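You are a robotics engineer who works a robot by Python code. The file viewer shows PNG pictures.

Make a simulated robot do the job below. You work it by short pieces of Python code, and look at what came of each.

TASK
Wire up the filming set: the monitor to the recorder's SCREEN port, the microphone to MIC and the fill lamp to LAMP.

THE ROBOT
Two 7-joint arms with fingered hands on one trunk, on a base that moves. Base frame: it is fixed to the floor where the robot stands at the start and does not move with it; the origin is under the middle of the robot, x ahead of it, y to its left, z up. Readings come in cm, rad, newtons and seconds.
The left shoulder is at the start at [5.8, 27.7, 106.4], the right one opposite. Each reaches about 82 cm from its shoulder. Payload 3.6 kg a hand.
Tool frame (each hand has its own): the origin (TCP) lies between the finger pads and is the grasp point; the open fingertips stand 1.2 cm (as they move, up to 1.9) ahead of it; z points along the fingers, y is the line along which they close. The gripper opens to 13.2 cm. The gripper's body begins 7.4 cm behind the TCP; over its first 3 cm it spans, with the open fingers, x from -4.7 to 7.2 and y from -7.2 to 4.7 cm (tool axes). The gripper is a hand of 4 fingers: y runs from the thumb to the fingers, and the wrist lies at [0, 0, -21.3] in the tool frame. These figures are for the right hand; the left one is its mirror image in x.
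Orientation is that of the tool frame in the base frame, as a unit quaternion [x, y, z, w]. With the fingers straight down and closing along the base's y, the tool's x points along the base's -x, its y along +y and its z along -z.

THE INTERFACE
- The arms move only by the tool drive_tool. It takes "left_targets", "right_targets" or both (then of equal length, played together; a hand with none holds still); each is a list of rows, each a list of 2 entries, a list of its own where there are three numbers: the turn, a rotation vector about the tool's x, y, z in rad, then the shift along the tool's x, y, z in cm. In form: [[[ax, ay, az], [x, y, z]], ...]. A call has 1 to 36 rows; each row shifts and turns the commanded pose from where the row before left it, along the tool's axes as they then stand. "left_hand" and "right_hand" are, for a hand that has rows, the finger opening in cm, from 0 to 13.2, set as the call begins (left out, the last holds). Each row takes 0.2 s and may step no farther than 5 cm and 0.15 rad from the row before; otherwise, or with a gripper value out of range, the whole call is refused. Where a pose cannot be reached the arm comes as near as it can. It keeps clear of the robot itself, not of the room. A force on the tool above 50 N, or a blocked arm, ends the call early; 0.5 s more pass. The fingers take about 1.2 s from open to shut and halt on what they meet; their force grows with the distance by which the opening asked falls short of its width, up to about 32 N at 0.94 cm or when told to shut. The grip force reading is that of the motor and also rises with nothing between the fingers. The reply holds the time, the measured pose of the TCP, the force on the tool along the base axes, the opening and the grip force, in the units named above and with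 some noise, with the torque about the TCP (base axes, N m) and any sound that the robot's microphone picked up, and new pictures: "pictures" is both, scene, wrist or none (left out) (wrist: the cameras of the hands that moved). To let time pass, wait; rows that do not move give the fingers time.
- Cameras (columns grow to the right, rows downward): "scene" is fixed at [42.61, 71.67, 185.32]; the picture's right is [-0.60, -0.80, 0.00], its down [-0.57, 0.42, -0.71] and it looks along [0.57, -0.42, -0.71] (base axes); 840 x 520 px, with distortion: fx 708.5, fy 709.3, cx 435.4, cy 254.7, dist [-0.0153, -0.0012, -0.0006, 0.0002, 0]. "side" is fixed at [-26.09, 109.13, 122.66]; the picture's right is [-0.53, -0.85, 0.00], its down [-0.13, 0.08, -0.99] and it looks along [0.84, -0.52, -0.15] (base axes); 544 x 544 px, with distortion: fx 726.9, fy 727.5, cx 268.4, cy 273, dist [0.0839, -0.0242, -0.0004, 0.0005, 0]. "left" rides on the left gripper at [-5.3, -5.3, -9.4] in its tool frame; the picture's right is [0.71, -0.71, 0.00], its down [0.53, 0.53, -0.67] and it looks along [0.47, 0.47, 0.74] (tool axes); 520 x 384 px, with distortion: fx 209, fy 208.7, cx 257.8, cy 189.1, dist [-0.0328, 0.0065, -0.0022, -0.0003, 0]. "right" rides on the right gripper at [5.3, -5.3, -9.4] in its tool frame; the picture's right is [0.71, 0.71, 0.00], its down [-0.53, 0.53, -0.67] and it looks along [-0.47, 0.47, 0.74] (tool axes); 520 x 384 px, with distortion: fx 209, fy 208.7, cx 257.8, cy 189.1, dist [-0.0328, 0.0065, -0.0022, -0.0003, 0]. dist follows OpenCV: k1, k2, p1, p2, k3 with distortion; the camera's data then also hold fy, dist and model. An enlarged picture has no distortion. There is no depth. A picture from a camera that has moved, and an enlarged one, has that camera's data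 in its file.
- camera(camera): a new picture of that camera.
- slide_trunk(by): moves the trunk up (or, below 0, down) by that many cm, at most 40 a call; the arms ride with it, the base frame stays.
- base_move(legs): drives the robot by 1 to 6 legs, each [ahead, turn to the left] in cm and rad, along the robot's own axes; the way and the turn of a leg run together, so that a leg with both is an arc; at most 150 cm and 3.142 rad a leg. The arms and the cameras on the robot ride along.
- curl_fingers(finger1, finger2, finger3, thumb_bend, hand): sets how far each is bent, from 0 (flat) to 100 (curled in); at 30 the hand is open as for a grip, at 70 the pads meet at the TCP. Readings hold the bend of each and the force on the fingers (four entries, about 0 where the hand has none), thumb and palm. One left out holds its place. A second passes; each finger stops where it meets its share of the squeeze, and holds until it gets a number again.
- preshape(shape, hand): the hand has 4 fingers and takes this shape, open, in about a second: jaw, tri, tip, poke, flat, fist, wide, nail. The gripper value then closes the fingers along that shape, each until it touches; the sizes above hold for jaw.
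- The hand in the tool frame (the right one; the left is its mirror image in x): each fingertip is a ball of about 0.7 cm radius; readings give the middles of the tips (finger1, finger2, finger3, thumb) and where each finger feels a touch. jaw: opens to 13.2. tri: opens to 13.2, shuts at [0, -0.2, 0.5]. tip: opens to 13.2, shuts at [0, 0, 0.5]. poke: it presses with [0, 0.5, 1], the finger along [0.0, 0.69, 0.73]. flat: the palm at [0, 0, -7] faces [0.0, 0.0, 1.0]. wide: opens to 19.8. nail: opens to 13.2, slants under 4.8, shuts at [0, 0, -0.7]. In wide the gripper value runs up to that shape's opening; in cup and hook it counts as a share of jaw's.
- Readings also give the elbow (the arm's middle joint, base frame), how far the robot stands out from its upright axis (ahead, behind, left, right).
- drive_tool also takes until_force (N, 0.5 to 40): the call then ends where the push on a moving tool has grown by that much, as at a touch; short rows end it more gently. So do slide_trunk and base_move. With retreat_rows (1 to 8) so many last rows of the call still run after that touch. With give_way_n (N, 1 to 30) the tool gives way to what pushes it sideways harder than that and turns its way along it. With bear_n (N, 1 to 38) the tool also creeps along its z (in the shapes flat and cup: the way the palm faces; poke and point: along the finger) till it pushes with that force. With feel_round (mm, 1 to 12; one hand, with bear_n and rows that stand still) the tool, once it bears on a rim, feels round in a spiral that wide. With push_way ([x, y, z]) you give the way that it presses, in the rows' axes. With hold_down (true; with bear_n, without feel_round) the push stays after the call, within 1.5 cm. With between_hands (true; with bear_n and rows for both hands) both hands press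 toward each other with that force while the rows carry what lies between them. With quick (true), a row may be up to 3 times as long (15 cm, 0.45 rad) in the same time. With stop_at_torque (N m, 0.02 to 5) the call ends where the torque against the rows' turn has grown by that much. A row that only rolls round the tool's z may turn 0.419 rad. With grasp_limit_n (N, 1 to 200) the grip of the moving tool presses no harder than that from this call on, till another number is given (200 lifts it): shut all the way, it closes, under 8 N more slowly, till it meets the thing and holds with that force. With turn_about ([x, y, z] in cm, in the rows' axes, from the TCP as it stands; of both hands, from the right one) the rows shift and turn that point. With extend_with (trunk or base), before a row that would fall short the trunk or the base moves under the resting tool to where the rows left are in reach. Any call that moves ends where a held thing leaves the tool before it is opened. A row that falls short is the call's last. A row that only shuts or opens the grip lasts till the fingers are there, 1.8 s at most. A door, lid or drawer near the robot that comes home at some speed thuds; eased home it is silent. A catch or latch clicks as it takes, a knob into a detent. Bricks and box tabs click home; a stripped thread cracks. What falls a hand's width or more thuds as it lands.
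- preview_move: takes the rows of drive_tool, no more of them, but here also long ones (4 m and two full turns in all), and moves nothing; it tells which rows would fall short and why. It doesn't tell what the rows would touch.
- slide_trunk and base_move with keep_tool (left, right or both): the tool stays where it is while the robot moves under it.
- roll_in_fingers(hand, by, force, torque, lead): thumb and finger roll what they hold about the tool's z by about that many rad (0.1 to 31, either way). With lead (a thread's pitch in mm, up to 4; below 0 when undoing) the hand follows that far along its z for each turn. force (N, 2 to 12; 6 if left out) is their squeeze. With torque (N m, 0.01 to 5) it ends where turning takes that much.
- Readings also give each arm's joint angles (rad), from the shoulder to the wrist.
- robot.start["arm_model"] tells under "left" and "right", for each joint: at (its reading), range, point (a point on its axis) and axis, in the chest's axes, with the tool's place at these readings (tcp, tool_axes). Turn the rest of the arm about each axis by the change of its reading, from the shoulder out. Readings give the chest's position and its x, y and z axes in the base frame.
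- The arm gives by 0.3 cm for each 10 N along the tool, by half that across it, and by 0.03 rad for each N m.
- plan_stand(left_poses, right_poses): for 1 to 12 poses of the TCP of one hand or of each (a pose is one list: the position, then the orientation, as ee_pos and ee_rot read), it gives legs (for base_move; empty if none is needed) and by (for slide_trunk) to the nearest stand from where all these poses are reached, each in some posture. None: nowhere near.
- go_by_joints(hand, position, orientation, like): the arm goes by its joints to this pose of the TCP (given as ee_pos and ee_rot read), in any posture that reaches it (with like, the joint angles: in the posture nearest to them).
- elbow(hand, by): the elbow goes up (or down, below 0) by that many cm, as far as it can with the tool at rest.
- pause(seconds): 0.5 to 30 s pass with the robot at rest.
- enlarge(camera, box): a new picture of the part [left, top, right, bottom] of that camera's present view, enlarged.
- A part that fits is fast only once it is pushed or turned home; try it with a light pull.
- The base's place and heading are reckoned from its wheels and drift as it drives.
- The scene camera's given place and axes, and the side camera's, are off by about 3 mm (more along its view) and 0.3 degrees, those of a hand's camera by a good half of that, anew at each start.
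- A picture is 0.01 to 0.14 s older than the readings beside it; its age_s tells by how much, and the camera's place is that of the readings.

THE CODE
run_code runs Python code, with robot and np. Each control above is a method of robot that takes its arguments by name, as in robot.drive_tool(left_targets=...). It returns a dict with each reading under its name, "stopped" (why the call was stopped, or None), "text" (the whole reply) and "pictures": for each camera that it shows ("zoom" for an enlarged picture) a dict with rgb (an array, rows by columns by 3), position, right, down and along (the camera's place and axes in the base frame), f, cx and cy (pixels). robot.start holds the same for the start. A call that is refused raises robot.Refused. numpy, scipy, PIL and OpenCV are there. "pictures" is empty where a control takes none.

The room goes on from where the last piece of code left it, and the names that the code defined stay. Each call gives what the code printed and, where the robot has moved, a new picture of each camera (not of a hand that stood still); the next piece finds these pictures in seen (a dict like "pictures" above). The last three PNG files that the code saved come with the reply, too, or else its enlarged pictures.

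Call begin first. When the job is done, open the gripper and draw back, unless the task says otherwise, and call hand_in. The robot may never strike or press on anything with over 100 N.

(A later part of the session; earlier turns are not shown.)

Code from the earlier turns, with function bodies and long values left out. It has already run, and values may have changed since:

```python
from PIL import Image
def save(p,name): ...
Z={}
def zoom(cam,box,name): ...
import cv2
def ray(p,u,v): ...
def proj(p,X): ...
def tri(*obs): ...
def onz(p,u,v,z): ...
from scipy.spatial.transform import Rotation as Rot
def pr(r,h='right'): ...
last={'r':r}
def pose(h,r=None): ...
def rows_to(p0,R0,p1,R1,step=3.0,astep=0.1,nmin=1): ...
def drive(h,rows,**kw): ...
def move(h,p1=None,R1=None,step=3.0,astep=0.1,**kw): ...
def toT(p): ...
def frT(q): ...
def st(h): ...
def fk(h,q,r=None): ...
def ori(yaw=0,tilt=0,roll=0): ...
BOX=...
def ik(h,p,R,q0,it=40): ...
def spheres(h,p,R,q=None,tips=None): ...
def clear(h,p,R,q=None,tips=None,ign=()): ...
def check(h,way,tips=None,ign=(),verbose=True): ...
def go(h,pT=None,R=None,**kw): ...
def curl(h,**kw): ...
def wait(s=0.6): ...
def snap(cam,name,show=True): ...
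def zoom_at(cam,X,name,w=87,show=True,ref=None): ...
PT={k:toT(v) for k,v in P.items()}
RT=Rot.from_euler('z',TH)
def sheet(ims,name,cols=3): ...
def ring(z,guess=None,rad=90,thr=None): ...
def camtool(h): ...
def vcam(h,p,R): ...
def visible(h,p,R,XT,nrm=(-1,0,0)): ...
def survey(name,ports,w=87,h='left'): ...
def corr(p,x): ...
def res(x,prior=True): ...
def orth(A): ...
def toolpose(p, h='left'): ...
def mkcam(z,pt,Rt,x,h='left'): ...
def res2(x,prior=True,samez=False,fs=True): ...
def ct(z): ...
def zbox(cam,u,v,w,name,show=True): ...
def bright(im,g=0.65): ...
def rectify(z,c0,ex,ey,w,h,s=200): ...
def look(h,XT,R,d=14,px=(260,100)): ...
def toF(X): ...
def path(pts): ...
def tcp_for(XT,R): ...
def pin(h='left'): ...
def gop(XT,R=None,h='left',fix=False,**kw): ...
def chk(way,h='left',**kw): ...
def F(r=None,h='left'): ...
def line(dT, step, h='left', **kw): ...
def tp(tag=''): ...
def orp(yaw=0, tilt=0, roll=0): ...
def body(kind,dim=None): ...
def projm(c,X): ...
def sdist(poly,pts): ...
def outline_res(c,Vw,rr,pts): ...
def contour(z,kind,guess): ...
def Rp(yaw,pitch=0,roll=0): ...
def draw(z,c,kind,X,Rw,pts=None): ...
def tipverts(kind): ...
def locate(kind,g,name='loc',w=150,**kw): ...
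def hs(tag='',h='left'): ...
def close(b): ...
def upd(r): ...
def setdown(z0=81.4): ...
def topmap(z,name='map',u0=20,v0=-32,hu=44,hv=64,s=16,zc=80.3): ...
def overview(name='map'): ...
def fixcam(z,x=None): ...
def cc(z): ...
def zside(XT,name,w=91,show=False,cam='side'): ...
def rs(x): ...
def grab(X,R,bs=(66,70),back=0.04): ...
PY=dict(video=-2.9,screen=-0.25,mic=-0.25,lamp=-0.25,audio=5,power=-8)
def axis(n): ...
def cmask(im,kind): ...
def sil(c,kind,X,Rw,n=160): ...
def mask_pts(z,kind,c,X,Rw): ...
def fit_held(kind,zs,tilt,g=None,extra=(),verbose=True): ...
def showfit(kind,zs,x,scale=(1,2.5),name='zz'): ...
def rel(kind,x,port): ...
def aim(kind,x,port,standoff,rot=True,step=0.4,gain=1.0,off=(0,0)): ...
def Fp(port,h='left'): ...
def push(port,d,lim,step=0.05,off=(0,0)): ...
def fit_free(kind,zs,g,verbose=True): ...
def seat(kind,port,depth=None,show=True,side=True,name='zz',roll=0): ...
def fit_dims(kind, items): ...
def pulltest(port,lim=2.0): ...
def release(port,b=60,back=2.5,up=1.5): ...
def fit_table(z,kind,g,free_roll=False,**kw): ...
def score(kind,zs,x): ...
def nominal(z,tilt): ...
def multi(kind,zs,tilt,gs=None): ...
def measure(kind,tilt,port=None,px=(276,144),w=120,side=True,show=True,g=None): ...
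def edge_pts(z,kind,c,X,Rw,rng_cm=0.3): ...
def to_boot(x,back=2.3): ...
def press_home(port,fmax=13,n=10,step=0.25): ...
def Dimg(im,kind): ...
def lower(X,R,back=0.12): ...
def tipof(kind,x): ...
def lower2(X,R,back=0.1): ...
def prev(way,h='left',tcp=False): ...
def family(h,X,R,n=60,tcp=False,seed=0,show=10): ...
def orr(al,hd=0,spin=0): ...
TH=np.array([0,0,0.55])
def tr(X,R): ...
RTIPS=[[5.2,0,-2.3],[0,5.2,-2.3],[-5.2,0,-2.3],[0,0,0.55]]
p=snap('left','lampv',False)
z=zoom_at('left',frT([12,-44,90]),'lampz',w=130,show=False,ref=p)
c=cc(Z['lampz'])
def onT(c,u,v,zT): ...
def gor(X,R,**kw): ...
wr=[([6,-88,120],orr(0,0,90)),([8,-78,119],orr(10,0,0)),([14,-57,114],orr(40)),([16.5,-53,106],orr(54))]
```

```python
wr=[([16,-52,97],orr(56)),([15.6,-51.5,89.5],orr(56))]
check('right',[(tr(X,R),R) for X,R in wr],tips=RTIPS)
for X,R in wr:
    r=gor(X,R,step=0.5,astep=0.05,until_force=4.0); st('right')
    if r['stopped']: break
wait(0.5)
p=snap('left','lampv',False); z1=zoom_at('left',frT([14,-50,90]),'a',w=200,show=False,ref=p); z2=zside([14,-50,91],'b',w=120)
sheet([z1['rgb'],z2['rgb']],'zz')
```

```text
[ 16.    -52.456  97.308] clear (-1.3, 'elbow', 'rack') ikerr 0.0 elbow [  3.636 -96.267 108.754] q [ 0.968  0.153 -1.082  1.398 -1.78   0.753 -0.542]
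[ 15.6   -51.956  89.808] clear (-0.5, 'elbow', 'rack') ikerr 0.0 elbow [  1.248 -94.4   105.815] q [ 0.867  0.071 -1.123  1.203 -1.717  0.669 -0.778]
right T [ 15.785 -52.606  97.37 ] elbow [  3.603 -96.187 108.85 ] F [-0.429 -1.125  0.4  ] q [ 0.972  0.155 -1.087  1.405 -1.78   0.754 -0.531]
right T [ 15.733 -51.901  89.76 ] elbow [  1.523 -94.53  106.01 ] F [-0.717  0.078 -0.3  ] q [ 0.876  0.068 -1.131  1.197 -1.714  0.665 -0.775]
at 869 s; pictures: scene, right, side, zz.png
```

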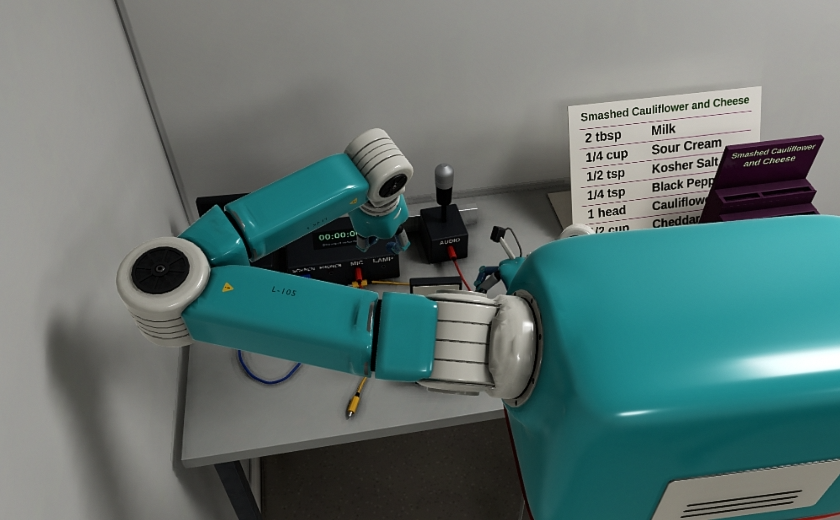

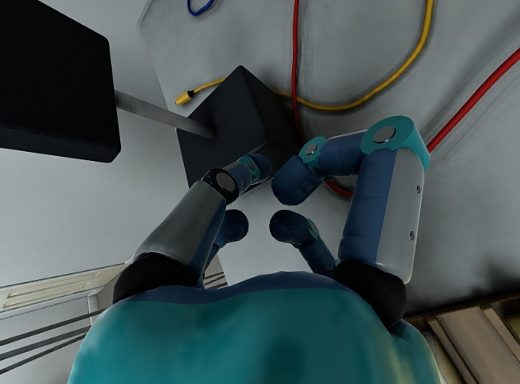

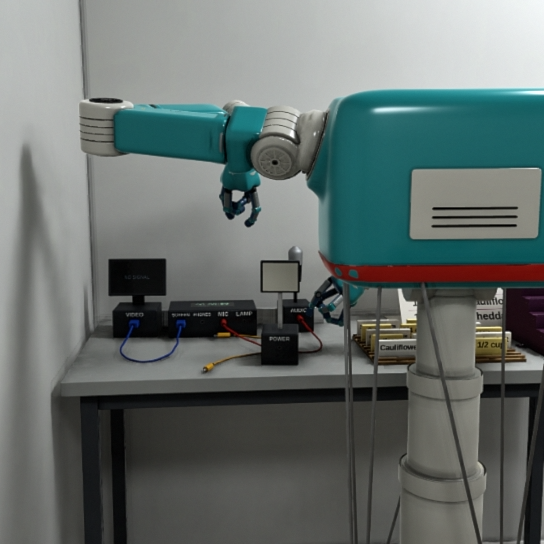

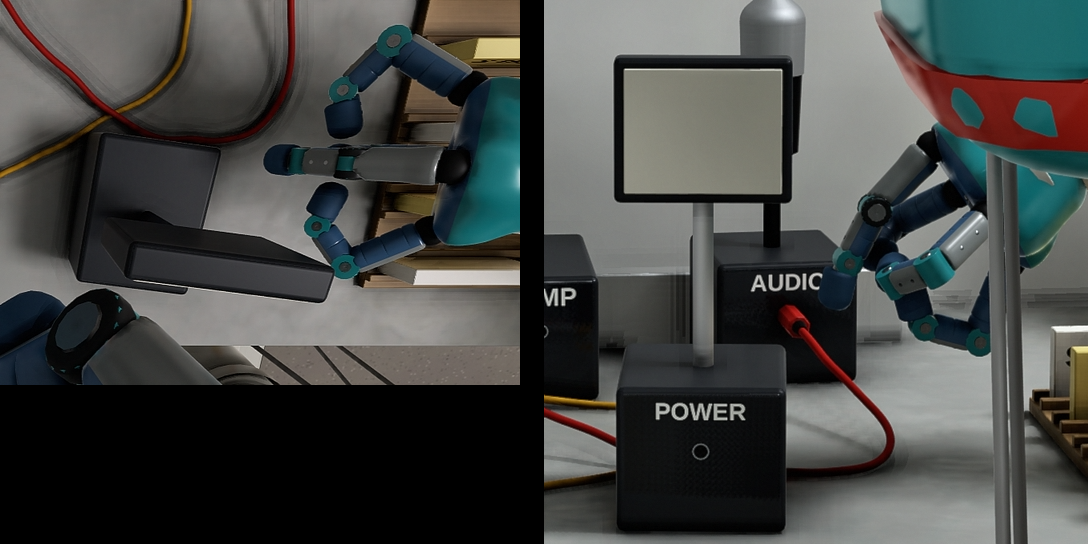

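```python
r=gor([15.3,-45.8,88.6],orr(56),step=0.3,until_force=3.0); st('right'); wait(0.5)
r=line([0,0,-1.6],0.05,h='right',until_force=2.0); r=wait(0.5); st('right'); print(r['right_finger forces'],r.get('right_touch'),F(h='right'))
p,R=pose('right'); print('thumb tip',toT(p+R.apply(r['right_fingertips'][3])))
p=snap('left','lampv',False); z1=zoom_at('left',frT([14,-48,90]),'a',w=160,show=False,ref=p); z2=zside([14,-47,91],'b',w=110)
sheet([z1['rgb'],z2['rgb']],'zz')
```

```text
right T [ 15.353 -46.168  88.83 ] elbow [  0.306 -87.993 107.02 ] F [0.085 0.27  0.4  ] q [ 0.916 -0.131 -1.114  0.932 -1.656  0.632 -0.892]
STOPPED: stopped in row 24 (right hand): the force on the tool changed by as much as was asked; the comm
right T [ 15.309 -46.191  87.81 ] elbow [  0.879 -87.447 107.57 ] F [-1.004 -1.537  3.7  ] q [ 0.937 -0.141 -1.175  0.871 -1.541  0.583 -0.967]
[0.1, 0.1, 0.0, 0.0, 3.2, 0.0] [None, None, None, [-0.01, 0.38, 0.86]] [-0.222 -0.916  3.46 ]
thumb tip [ 15.267 -45.694  87.529]
at 880 s; pictures: scene, right, side, zz.png
```

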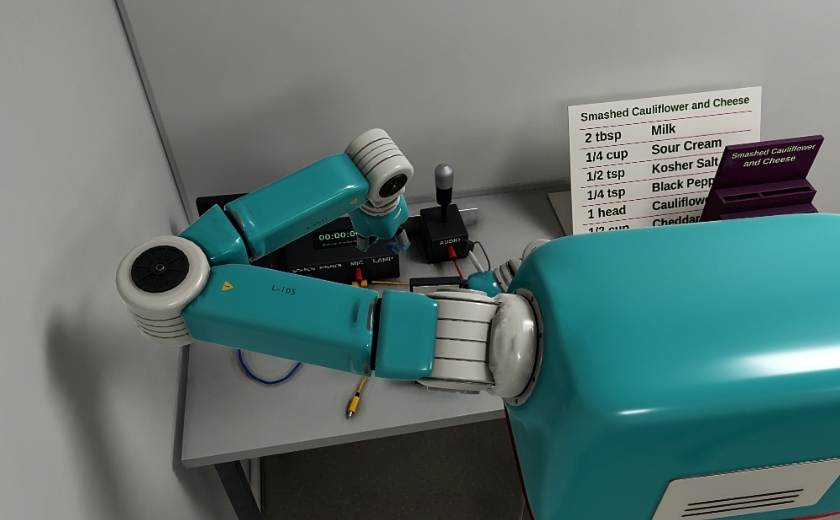

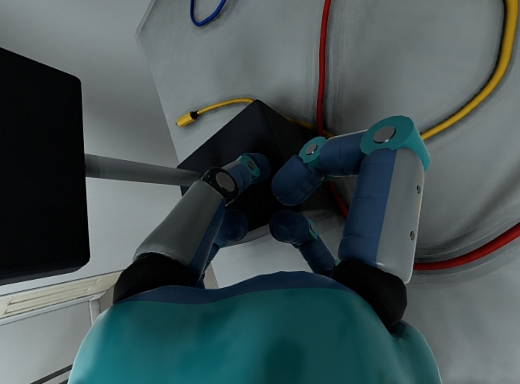

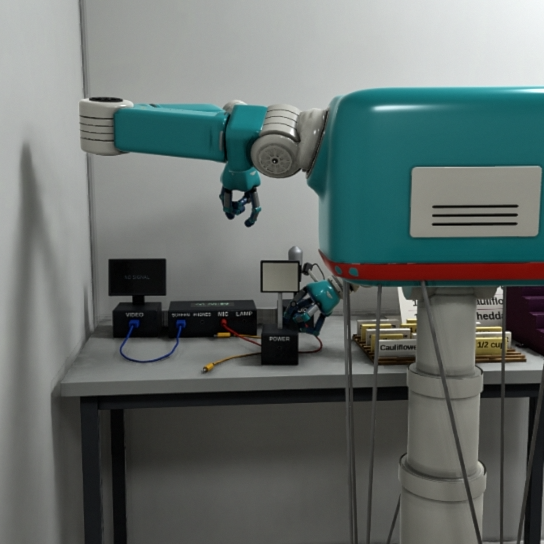

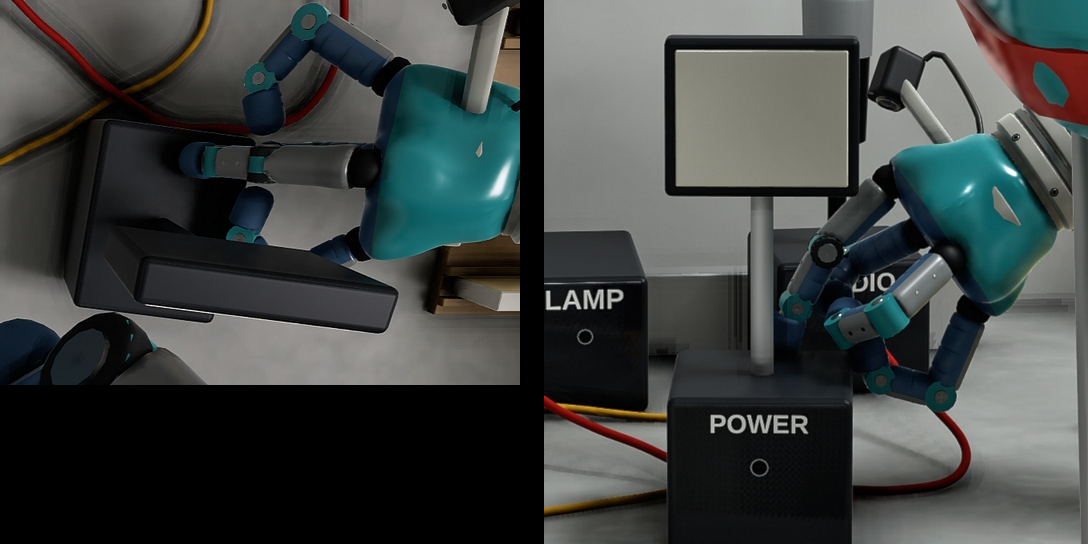

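```python
line([0,0,0.8],0.2,h='right'); wait(0.5); st('right')
res=[]
for k in range(3):
    z=zside(PT['power'],'pw%d'%k,w=60+8*k); c=cc(z); g0=proj(c,frT(PT['power'])); b=ring(z,g0,rad=70)
    o,d=ray(c,*b[1]); o=toT(o); d=RT.inv().apply(d); n=axis('power'); X=o+d*((PT['power']-o)@n)/(d@n); res.append(X); print(g0,b[1],X,'dir',d)
z2=zside(PT['lamp'],'lp',w=60); c=cc(z2); b=ring(z2,proj(c,frT(PT['lamp'])),rad=70); o,d=ray(c,*b[1]); o=toT(o); d=RT.inv().apply(d); n=axis('lamp'); print('lamp',o+d*((PT['lamp']-o)@n)/(d@n),PT['lamp'])
sheet([Z['pw0']['rgb'],z2['rgb']],'zz')
```

```text
right T [ 15.327 -46.227  88.37 ] elbow [  0.856 -87.944 107.65 ] F [ 0.185 -0.355 -0.6  ] q [ 0.949 -0.126 -1.185  0.904 -1.557  0.581 -0.923]
[273.202 274.763] [267.087 276.863] [  7.087 -43.658  83.924] dir [ 0.963 -0.106 -0.249]
[273.426 274.371] [268.167 276.459] [  7.087 -43.661  83.917] dir [ 0.963 -0.106 -0.249]
[273.193 274.371] [268.354 276.087] [  7.087 -43.658  83.922] dir [ 0.963 -0.106 -0.249]
lamp [ 33.72  -37.803  83.985] [ 33.72  -37.81   83.975]
at 881 s; pictures: scene, right, side, zz.png
```

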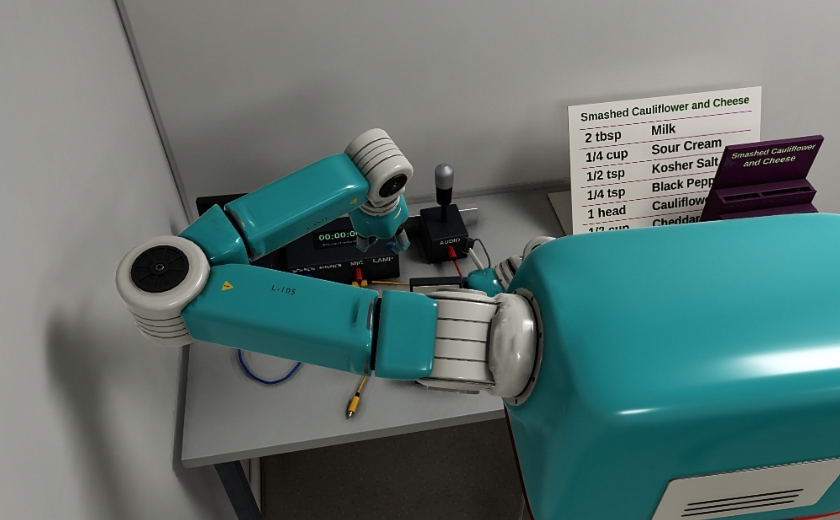

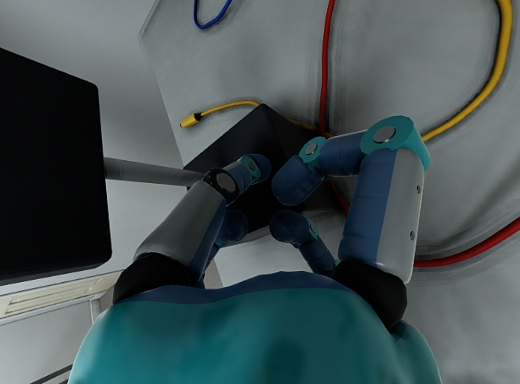

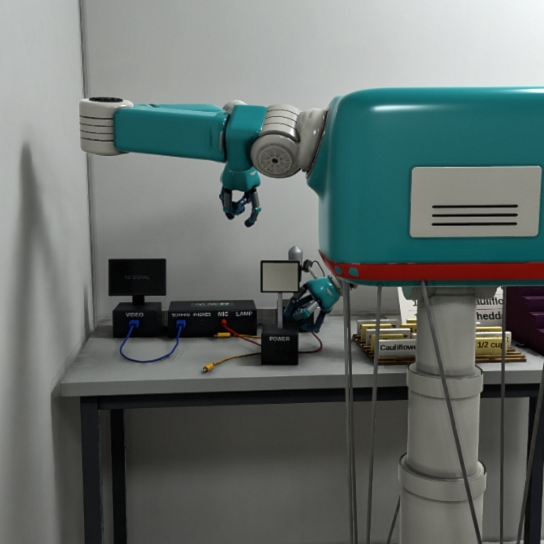

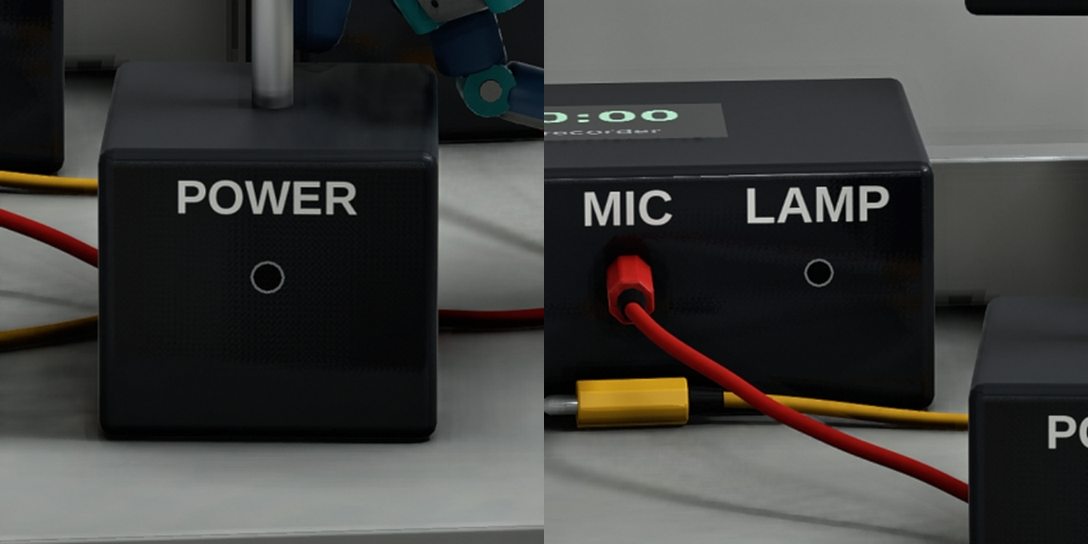

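```python
PT['power']=np.array([7.0,-43.65,83.945])
way=[([8,-28,100],orp(-7,8,-8)),([3,-33,88],orp(-7,15,-18)),([1.5,-38,85],orp(-7,15,-20))]
w=chk(way); r=prev(way)
if w>1.5 and 'every row' in r['text']:
    for X,R in way:
        r=gop(X,R,step=1.5,astep=0.08); st('left')
        if r['stopped']: break
    st('right'); wait(0.6)
    p,ims=survey('pwA',['power'])
    if ims: sheet(ims,'zz')
```

```text
[  7.939 -27.923 100.49 ] clear (3.2, 'elbow', 'wall') ikerr 0.0 elbow [-16.021 -10.929 135.246] q [ 0.174  1.91  -0.554  2.277 -1.488  0.874  0.542]
[  2.89  -32.836  88.459] clear (2.1, 'elbow', 'wall') ikerr 0.0 elbow [-17.434  -9.338 125.926] q [-0.072  1.639 -0.725  2.301 -2.078  0.549  0.811]
[  1.392 -37.82   85.454] clear (2.2, 'elbow', 'wall') ikerr 0.0 elbow [-18.261 -10.005 119.097] q [-0.086  1.42  -0.748  2.322 -2.306  0.688  0.934]
3 rows: every row is in reach
left fingertips at the last pose, as now bent (base frame): [[98.8, 35.8, 84.1], [98.0, 34.9, 87.4], [96.3, 32.3, 85.7], [95.4, 37.0, 88.2]]
left T [  7.733 -27.959 100.26 ] elbow [-15.876 -11.13  135.49 ] F [ 0.394  0.543 -0.5  ] q [ 0.185  1.923 -0.574  2.283 -1.489  0.864  0.546]
left T [  2.906 -32.828  88.69 ] elbow [-17.402  -9.455 126.4  ] F [ 0.412 -0.575 -0.9  ] q [-0.077  1.653 -0.726  2.302 -2.072  0.529  0.805]
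left T [  1.263 -37.923  85.46 ] elbow [-18.317  -9.819 119.31 ] F [ 1.341  0.022 -0.2  ] q [-0.094  1.417 -0.74   2.323 -2.3    0.693  0.927]
right T [ 15.336 -46.2    88.41 ] elbow [  0.856 -87.944 107.65 ] F [-0.497  0.305 -0.4  ] q [ 0.951 -0.127 -1.183  0.902 -1.557  0.583 -0.925]
at 888 s; pictures: scene, left, side
```

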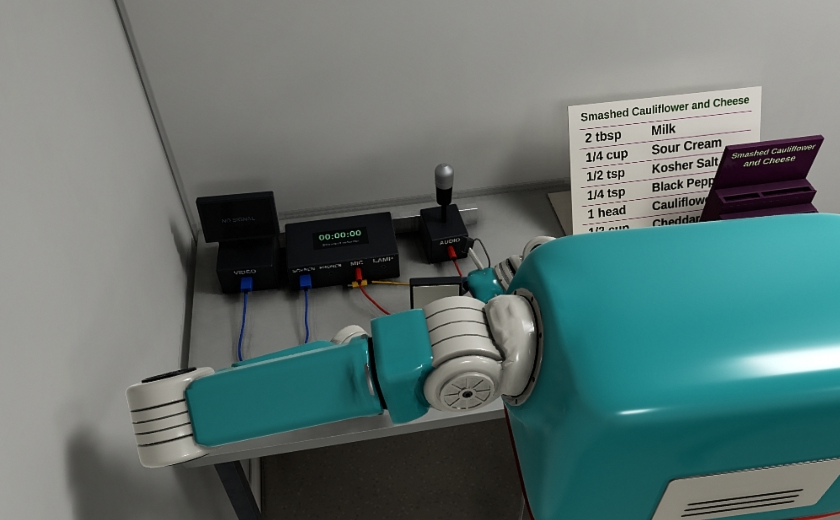

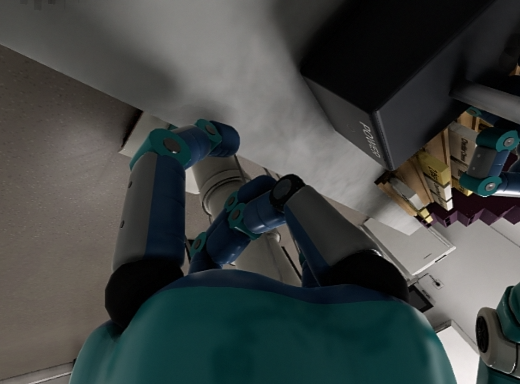

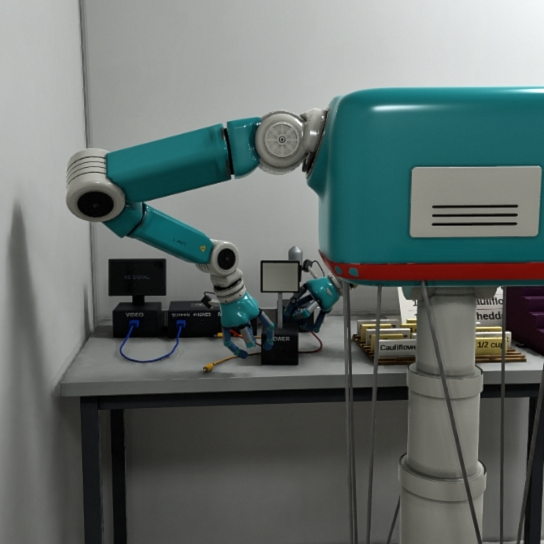

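```python
for nm,way in [('pwA',[([-2,-39,84],orp(-7,15,-22))]),('pwB',[([-0.5,-42.5,84],orp(-7,15,-22))])]:
    w=chk(way); r=prev(way)
    if w>1.5 and 'every row' in r['text']:
        r=gop(*way[0],step=1.0,astep=0.08); wait(0.6); st('left')
        p=snap('left',nm,False); z=zoom_at('left',frT(PT['power']),nm+'_z',w=87,show=False,ref=p); z=zoom_at('left',frT(PT['power']+[0,0,-1]),nm+'_w',w=180,show=False,ref=p)
ims=[]
for nm in('pwA','pwB'):
    if nm+'_z' in Z:
        im=rectify(Z[nm+'_z'],PT['power'],-Rp(PY['power']).apply([0,1,0]),(0,0,-1),4,4,s=96); im=np.ascontiguousarray(bright(im,0.6)); cv2.drawMarker(im,(192,192),(0,255,0),0,12,1); ims+= [im,bright(Z[nm+'_w']['rgb'],0.6)]
sheet(ims,'zz',cols=2)
```

```text
[ -2.106 -38.805  84.448] clear (2.8, 'elbow', 'wall') ikerr 0.0 elbow [-20.502 -10.03  118.587] q [-0.208  1.4   -0.741  2.355 -2.423  0.638  0.97 ]
1 rows: every row is in reach
left fingertips at the last pose, as now bent (base frame): [[95.4, 36.5, 83.0], [94.7, 35.7, 86.3], [93.0, 33.0, 84.7], [92.2, 37.8, 87.2]]
left T [ -1.944 -38.736  84.36 ] elbow [-20.123 -10.161 118.91 ] F [ 0.166  0.763 -0.3  ] q [-0.188  1.403 -0.763  2.344 -2.421  0.634  0.97 ]
[ -0.606 -42.305  84.448] clear (2.4, 'tip0', 'table') ikerr 0.0 elbow [-19.42  -11.454 114.741] q [-0.112  1.261 -0.778  2.353 -2.464  0.79   1.004]
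1 rows: every row is in reach
left fingertips at the last pose, as now bent (base frame): [[95.0, 32.7, 83.1], [94.3, 31.9, 86.5], [92.6, 29.2, 84.9], [91.7, 34.0, 87.3]]
left T [ -0.62  -42.274  84.5  ] elbow [-19.42  -11.317 115.05 ] F [-0.504  0.752  0.   ] q [-0.124  1.272 -0.768  2.36  -2.457  0.775  0.998]
at 891 s; pictures: scene, left, side, zz.png
```

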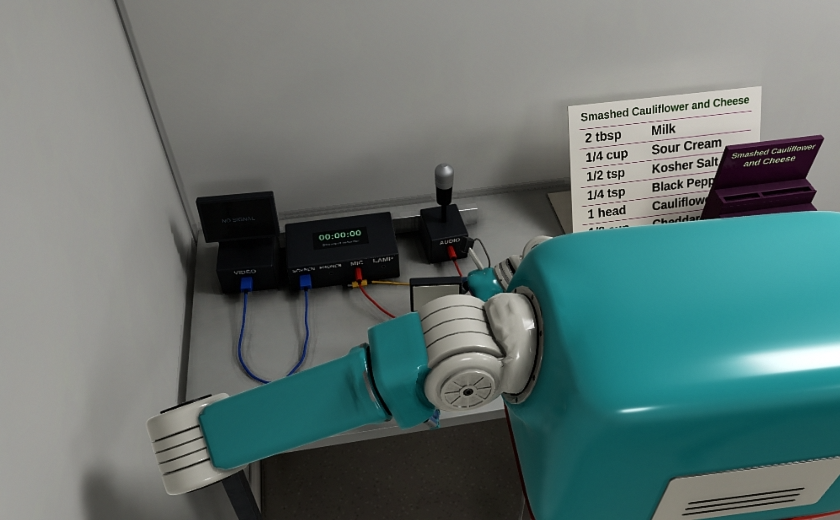

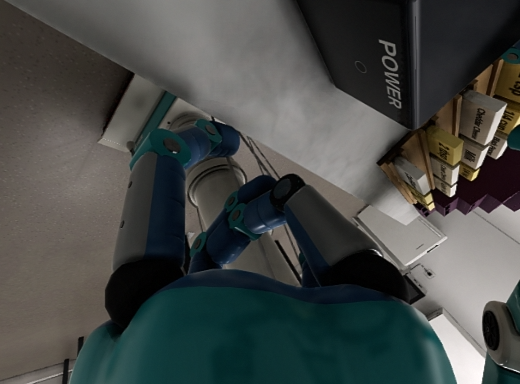

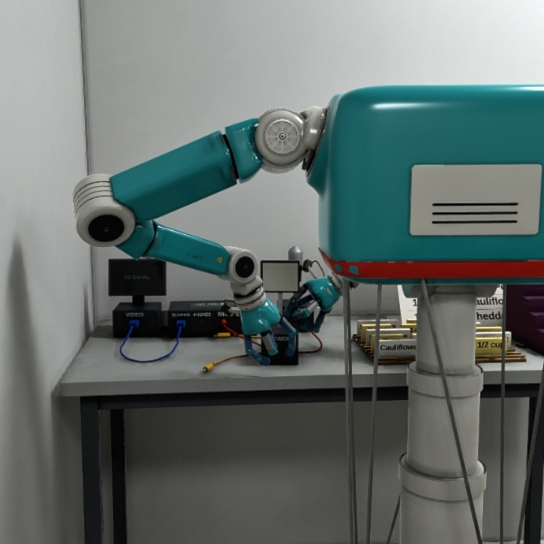

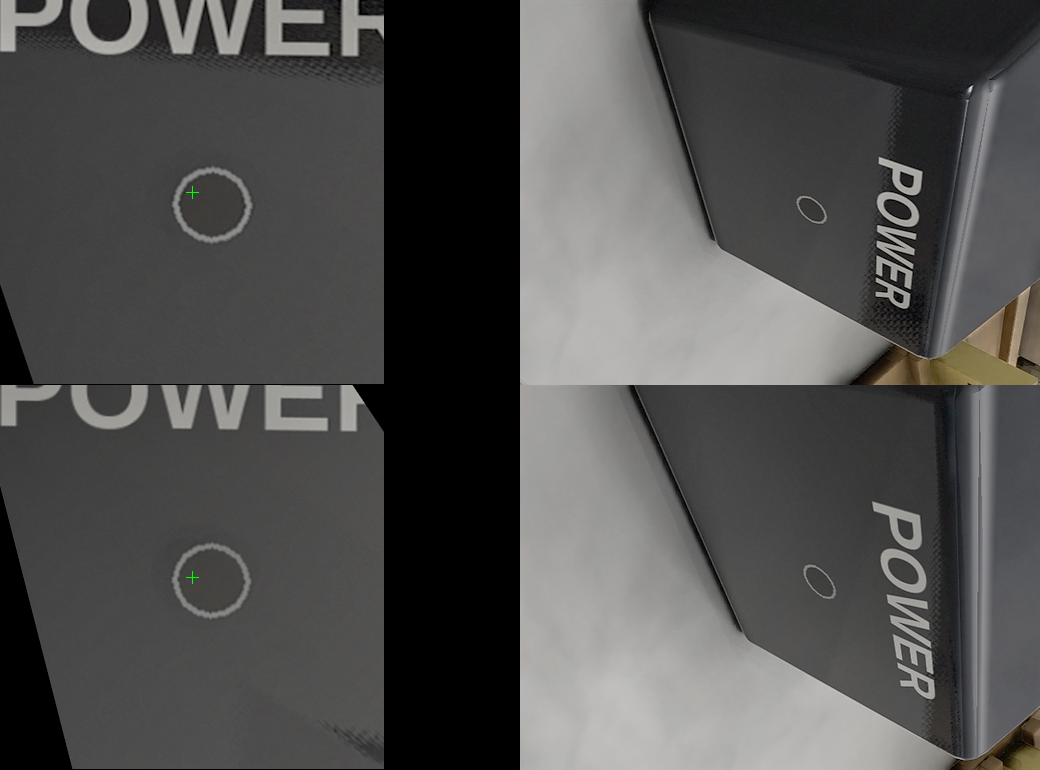

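```python
obs=[]
for nm in('pwA_z','pwB_z'):
    z=Z[nm]; c=cc(z); g0=proj(c,frT(PT['power']+[0,-0.2,-0.1])); b=ring(z,g0,rad=70); print(nm,g0,None if b is None else b[1])
    if b is not None: obs.append((c,*b[1]))
z=Z['pw0']; c=cc(z); b=ring(z,proj(c,frT(PT['power'])),rad=70); obs.append((c,*b[1]))
X,res=tri(*obs); print(toT(X),res)
X2,res=tri(*obs[:2]); print('hand only',toT(X2),res)
o,d=ray(c,*b[1]); o=toT(o); d=RT.inv().apply(d); Xs=o+d*((toT(X)-o)@d); print('on side ray',Xs); PT['power']=Xs
close(67)
X0=PT['power']-axis('power')*4.5; X1=PT['power']-axis('power')*2.2
chk([(X0,orp(-7,12,-22)),(X1,orp(-7,12,-22))])
gop(X0,orp(-7,12,-22),step=0.5,astep=0.03); wait(0.5); hs('a'); st('left')
push('power',2.3,2.0,step=0.1); hs('b'); st('left'); print('dist to face',(PT['power']-pin())@axis('power'))
z2=zside(pin()+[0,0,2],'b',w=110); z1=snap('right','rr',False); sheet([z1['rgb'],z2['rgb']],'zz')
```

```text
pwA_z [263.123 184.539] [258.893 185.561]
pwB_z [266.461 183.208] [269.749 187.248]
[  6.905 -43.656  83.985] [0.04, 0.06, 0.02]
hand only [  7.141 -44.259  83.563] [0.0, 0.0]
on side ray [  6.903 -43.638  83.971]
67 pin [ -0.625 -42.475  83.994] F [ 0.1 -0.1 -0.1] bend [67.0, 86.0, 67.0, 100.0] tips [-1.18, -0.06, 0.58] [1.19, -0.02, 0.51] ff [0.0, 0.0, 0.0, 0.0, 0.0, 0.0] touch None
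[  2.354 -42.91   84.425] clear (1.4, 'kn3', 'lampb') ikerr 0.01 elbow [-16.215 -12.131 113.879] q [ 0.041  1.227 -0.814  2.279 -2.298  0.854  0.939]
[  4.638 -43.183  84.425] clear (0.2, 'kn3', 'lampb') ikerr 0.0 elbow [-14.685 -12.668 113.287] q [ 0.108  1.199 -0.819  2.225 -2.24   0.874  0.909]
a pin [  2.419 -43.128  83.887] F [-0.4  0.4  0. ] bend [67.0, 86.0, 67.0, 100.0] tips [-1.11, -0.03, 0.58] [1.03, 0.02, 0.56] ff [0.0, 0.1, 0.1, 0.0, 0.0, 0.0] touch None
left T [  2.338 -42.933  84.34 ] elbow [-16.422 -12.203 113.78 ] F [ 0.235 -0.667 -0.7  ] q [ 0.023  1.23  -0.794  2.286 -2.293  0.852  0.932]
moved [2.315 0.138 0.12 ] F [ 0.1 -0.5  0. ] ff 0.1 0.0 []
b pin [  4.734 -43.265  84.007] F [ 0.1 -0.5  0. ] bend [67.0, 86.0, 67.0, 100.0] tips [-1.11, -0.03, 0.58] [1.03, 0.02, 0.56] ff [0.1, 0.0, 0.0, 0.0, 0.1, 0.0] touch None
left T [  4.653 -43.069  84.46 ] elbow [-14.57  -12.795 113.69 ] F [ 0.142 -0.49   0.2  ] q [ 0.105  1.218 -0.808  2.244 -2.231  0.869  0.915]
dist to face 2.1982862352527333
at 900 s; pictures: scene, left, side, zz.png
```

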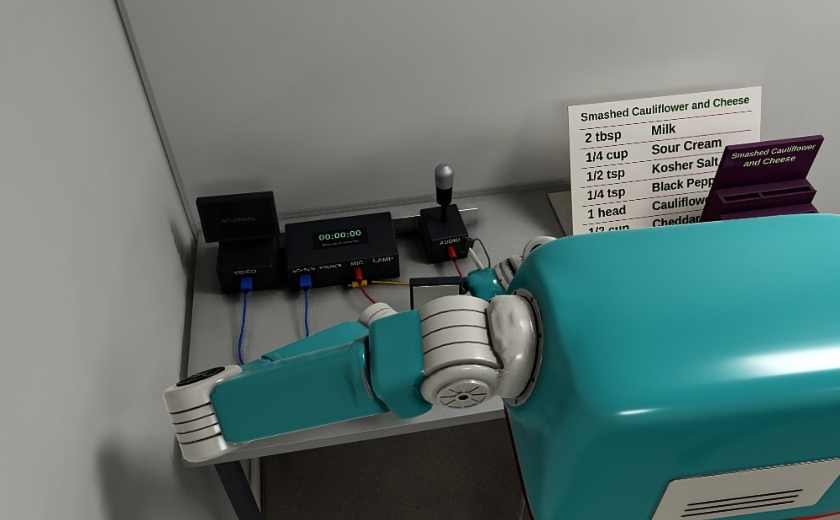

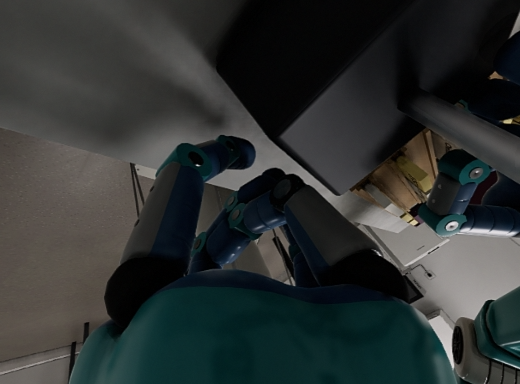

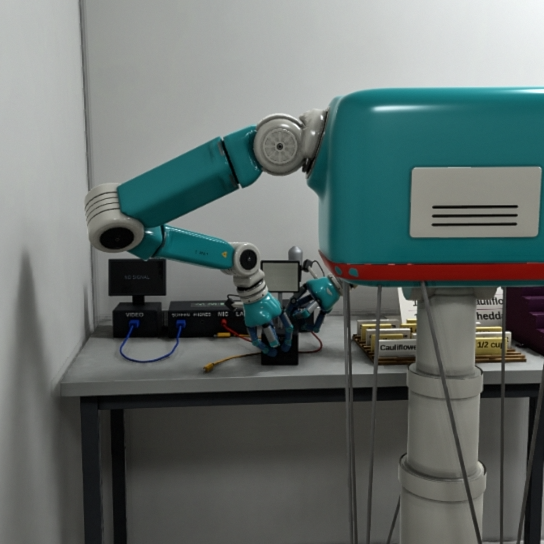

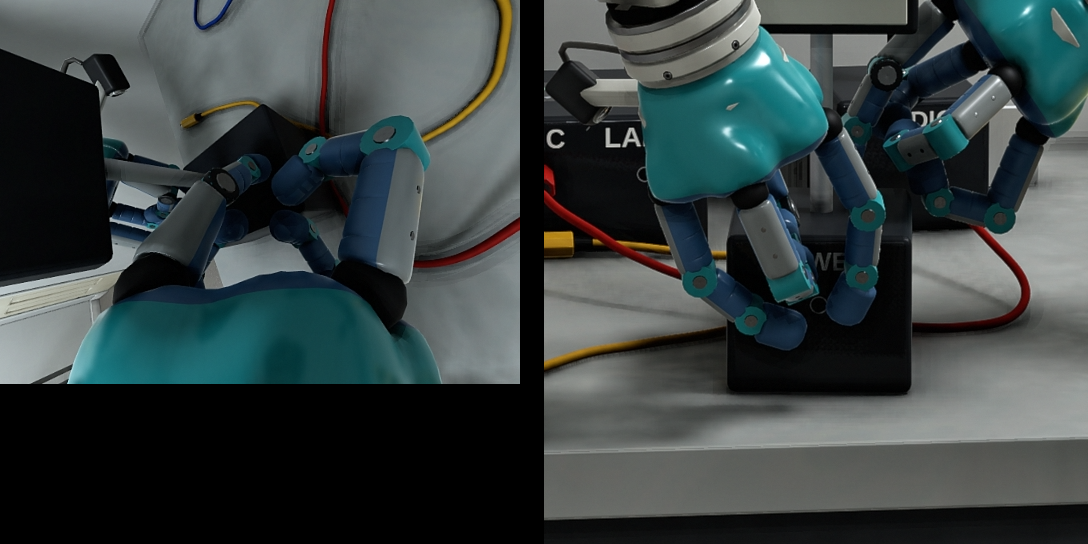

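```python
push('power',-2.4,20,step=0.4); close(60)
CP=[([2.3,-43.1,84.2],orp(-7,15,-18)),([2,-37,84.5],orp(-25,15,-14)),([2.5,-33,84.5],orp(-75,15,-5)),([3.5,-31,84.5],orp(-140,16,0)),([4.8,-28.3,84],orp(-200,18))]
w=chk(CP); r=prev(CP)
if w>1.0 and 'every row' in r['text']:
    t0=last['r']['time'] if 'time' in last['r'] else None
    for X,R in CP:
        r=gop(X,R,step=1.0,astep=0.1); st('left')
        if r['stopped']: break
    wait(0.6); g,im=locate('y',(4.8,-28.3,160),free_roll=True); Image.fromarray(im).save('zz.png'); st('right')
```

```text
moved [-2.252  0.001  0.07 ] F [0.3 0.1 0. ] ff 0.0 0.0 []
60 pin [  2.507 -42.992  84.077] F [ 0.2 -0.2 -0.4] bend [60.0, 86.0, 60.0, 100.0] tips [-2.26, -0.06, 0.47] [2.27, -0.01, 0.51] ff [0.0, 0.0, 0.0, 0.0, 0.1, 0.0] touch None
[  2.19  -42.936  84.659] clear (1.9, 'kn3', 'lampb') ikerr 0.0 elbow [-16.945 -12.379 112.789] q [ 0.007  1.205 -0.795  2.346 -2.46   0.942  1.035]
[  1.932 -36.839  84.969] clear (2.0, 'kn3', 'lampb') ikerr 0.0 elbow [-15.694 -10.203 120.048] q [ 0.085  1.448 -0.883  2.273 -2.174  0.732  0.571]
[  2.507 -32.864  84.981] clear (2.9, 'elbow', 'wall') ikerr 0.0 elbow [-13.054 -10.279 122.907] q [ 0.307  1.522 -1.06   2.154 -1.84   0.775 -0.538]
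[  3.606 -30.911  84.981] clear (1.2, 'cam', 'lamph') ikerr 0.0 elbow [ -9.859 -11.317 121.741] q [ 0.484  1.444 -1.134  2.004 -1.655  1.045 -1.778]
[  4.945 -28.353  84.476] clear (3.3, 'tip0', 'table') ikerr 0.0 elbow [ -6.115 -13.143 120.096] q [ 0.643  1.328 -1.249  1.937 -1.812  1.322 -2.654]
5 rows: every row is in reach
left fingertips at the last pose, as now bent (base frame): [[103.3, 39.5, 83.9], [105.1, 40.9, 86.6], [106.6, 42.6, 83.9], [107.4, 38.4, 87.3]]
left T [  2.146 -42.931  84.63 ] elbow [-17.016 -12.231 112.76 ] F [-0.166 -0.763 -0.6  ] q [-0.005  1.203 -0.787  2.353 -2.471  0.944  1.044]
left T [  1.887 -36.955  84.97 ] elbow [-15.888 -10.11  120.01 ] F [ 0.046 -0.089 -0.3  ] q [ 0.079  1.443 -0.885  2.278 -2.196  0.735  0.583]
left T [  2.74  -32.791  84.94 ] elbow [-13.025 -10.175 123.07 ] F [ 0.216  0.451 -0.1  ] q [ 0.284  1.52  -1.038  2.154 -1.845  0.777 -0.545]
left T [  3.394 -30.928  84.92 ] elbow [-10.104 -11.259 121.44 ] F [-0.266 -0.139  0.1  ] q [ 0.449  1.442 -1.098  2.016 -1.676  1.056 -1.766]
left T [  4.887 -28.426  84.48 ] elbow [ -6.172 -13.203 120.28 ] F [ 0.408 -0.351  0.   ] q [ 0.632  1.323 -1.239  1.934 -1.808  1.33  -2.658]
plug [  4.889 -28.551 156.179  -2.761] res 0.15
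right T [ 15.363 -46.208  88.39 ] elbow [  0.773 -87.829 107.83 ] F [-0.309 -0.273  0.2  ] q [ 0.948 -0.131 -1.182  0.894 -1.553  0.583 -0.935]
at 914 s; pictures: scene, left, side, zz.png
```

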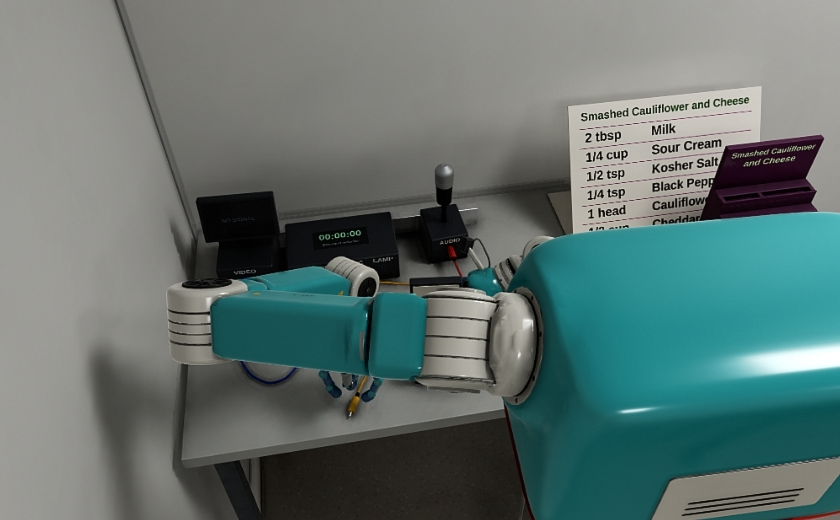

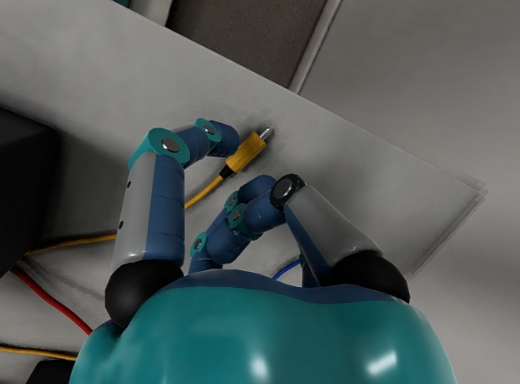

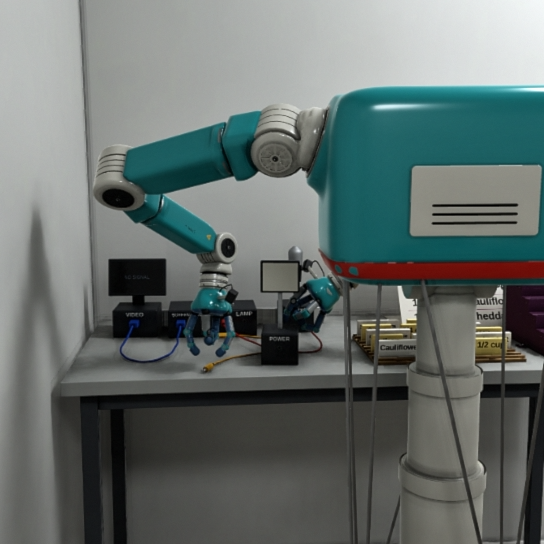

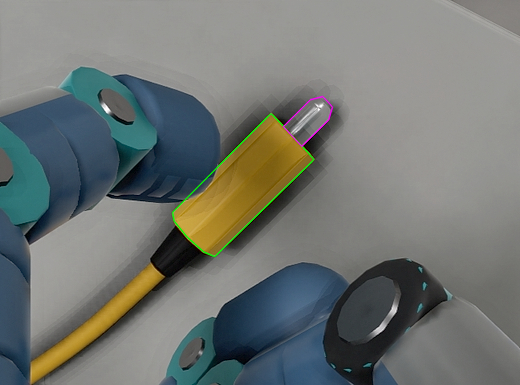

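```python
ya=g[2]-360; G=g[:2]-0.35*np.array([np.cos(np.radians(ya)),np.sin(np.radians(ya))])
lower2(G,orp(ya,17),back=0.1)
for b in (65,67,68): close(b)
line([0,0,0.4],0.1); wait(0.5); hs('lift')
line([0,0,0.5],0.2); wait(0.5); hs('lift')
def inhand(x):
    pt,Rt=toolpose(Z['hw'])[:2]; r=last['r']; mid=(np.array(r['left_fingertips'][0])+np.array(r['left_fingertips'][2]))/2
    v=Rt.inv().apply(frT(x[:3]+x[6:9])-pt); print('plug centre in tool',v,'rel. tips',v-mid); return v
x_=measure('y',17,None); inhand(x_)
wait(6); hs('later'); x_=measure('y',17,None,g=x_); inhand(x_)
```

```text
63 pin [  5.238 -28.578  81.391] F [ 0.   0.1 -0.2] bend [63.0, 86.0, 63.0, 100.0] tips [-1.79, 0.03, 0.43] [1.95, -0.02, 0.47] ff [0.0, 0.0, 0.0, 0.1, 0.0, 0.0] touch None
STOPPED: stopped in row 14 (left hand): the force on the tool changed by as much as was asked; the comma
table pin [  5.108 -28.612  80.901] F [ 0.2 -0.5  2.3] bend [63.0, 86.0, 64.0, 100.0] tips [-1.85, 0.0, 0.51] [1.79, -0.05, 0.53] ff [0.1, 0.0, 0.3, 0.0, 0.1, 0.1] touch None
clear pin [  5.146 -28.727  80.911] F [-0.   0.1  0.5] bend [63.0, 86.0, 63.0, 100.0] tips [-1.75, -0.01, 0.54] [1.91, 0.03, 0.46] ff [0.0, 0.0, 0.1, 0.0, 0.0, 0.1] touch None
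65 pin [  5.159 -28.709  80.911] F [0.1 0.1 0.2] bend [65.0, 86.0, 65.0, 100.0] tips [-1.46, -0.03, 0.48] [1.49, -0.04, 0.45] ff [0.1, 0.0, 0.0, 0.0, 0.0, 0.2] touch None
67 pin [  5.164 -28.718  80.911] F [-0.3  0.1  0.4] bend [66.0, 86.0, 68.0, 100.0] tips [-1.37, -0.05, 0.64] [1.05, 0.0, 0.46] ff [0.9, 0.0, 1.0, 0.0, 0.0, 0.1] touch [[-0.69, -0.07, 0.77], None, [0.59, 0.0, 0.62], None]
68 pin [  5.175 -28.848  80.921] F [-0.2 -0.1  1.9] bend [68.0, 86.0, 68.0, 100.0] tips [-1.09, -0.04, 0.47] [1.05, 0.0, 0.46] ff [4.6, 0.0, 4.3, 0.1, 0.1, 0.0] touch [[-0.62, -0.05, 0.56], None, [0.58, 0.04, 0.62], None]
lift pin [  5.171 -28.624  81.381] F [-0.1  0.1 -0.1] bend [68.0, 86.0, 68.0, 100.0] tips [-1.09, -0.04, 0.47] [1.06, 0.02, 0.43] ff [4.5, 0.0, 4.4, 0.0, 0.0, 0.0] touch [[-0.62, 0.05, 0.64], None, [0.6, -0.04, 0.58], None]
lift pin [  5.195 -28.713  81.801] F [-0.3  0.3 -0.2] bend [68.0, 86.0, 68.0, 100.0] tips [-1.09, -0.04, 0.47] [1.06, 0.02, 0.43] ff [4.5, 0.0, 4.4, 0.0, 0.1, 0.0] touch [[-0.66, -0.01, 0.57], None, [0.53, 0.07, 0.68], None]
plug [  5.015 -28.611  81.638 155.988   1.067  -7.751  -0.022  -0.053  -0.076] score 200 nominal [  5.203 -28.702  81.759 155.91   -0.219   0.034]
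plug centre in tool [-0.066 -0.152  0.849] rel. tips [-0.051 -0.142  0.399]
later pin [  5.191 -28.727  81.791] F [ 0.1  0.1 -0.2] bend [68.0, 86.0, 68.0, 100.0] tips [-1.09, -0.04, 0.47] [1.06, 0.02, 0.43] ff [4.5, 0.0, 4.5, 0.0, 0.1, 0.0] touch [[-0.7, 0.01, 0.65], None, [0.58, 0.05, 0.59], None]
plug [  5.008 -28.616  81.626 155.94    1.08   -7.789  -0.021  -0.058  -0.073] score 201 nominal [  5.196 -28.712  81.754 155.908  -0.217   0.04 ]
plug centre in tool [-0.065 -0.15   0.851] rel. tips [-0.05  -0.14   0.401]
at 935 s; pictures: scene, left, side, zz.png
```

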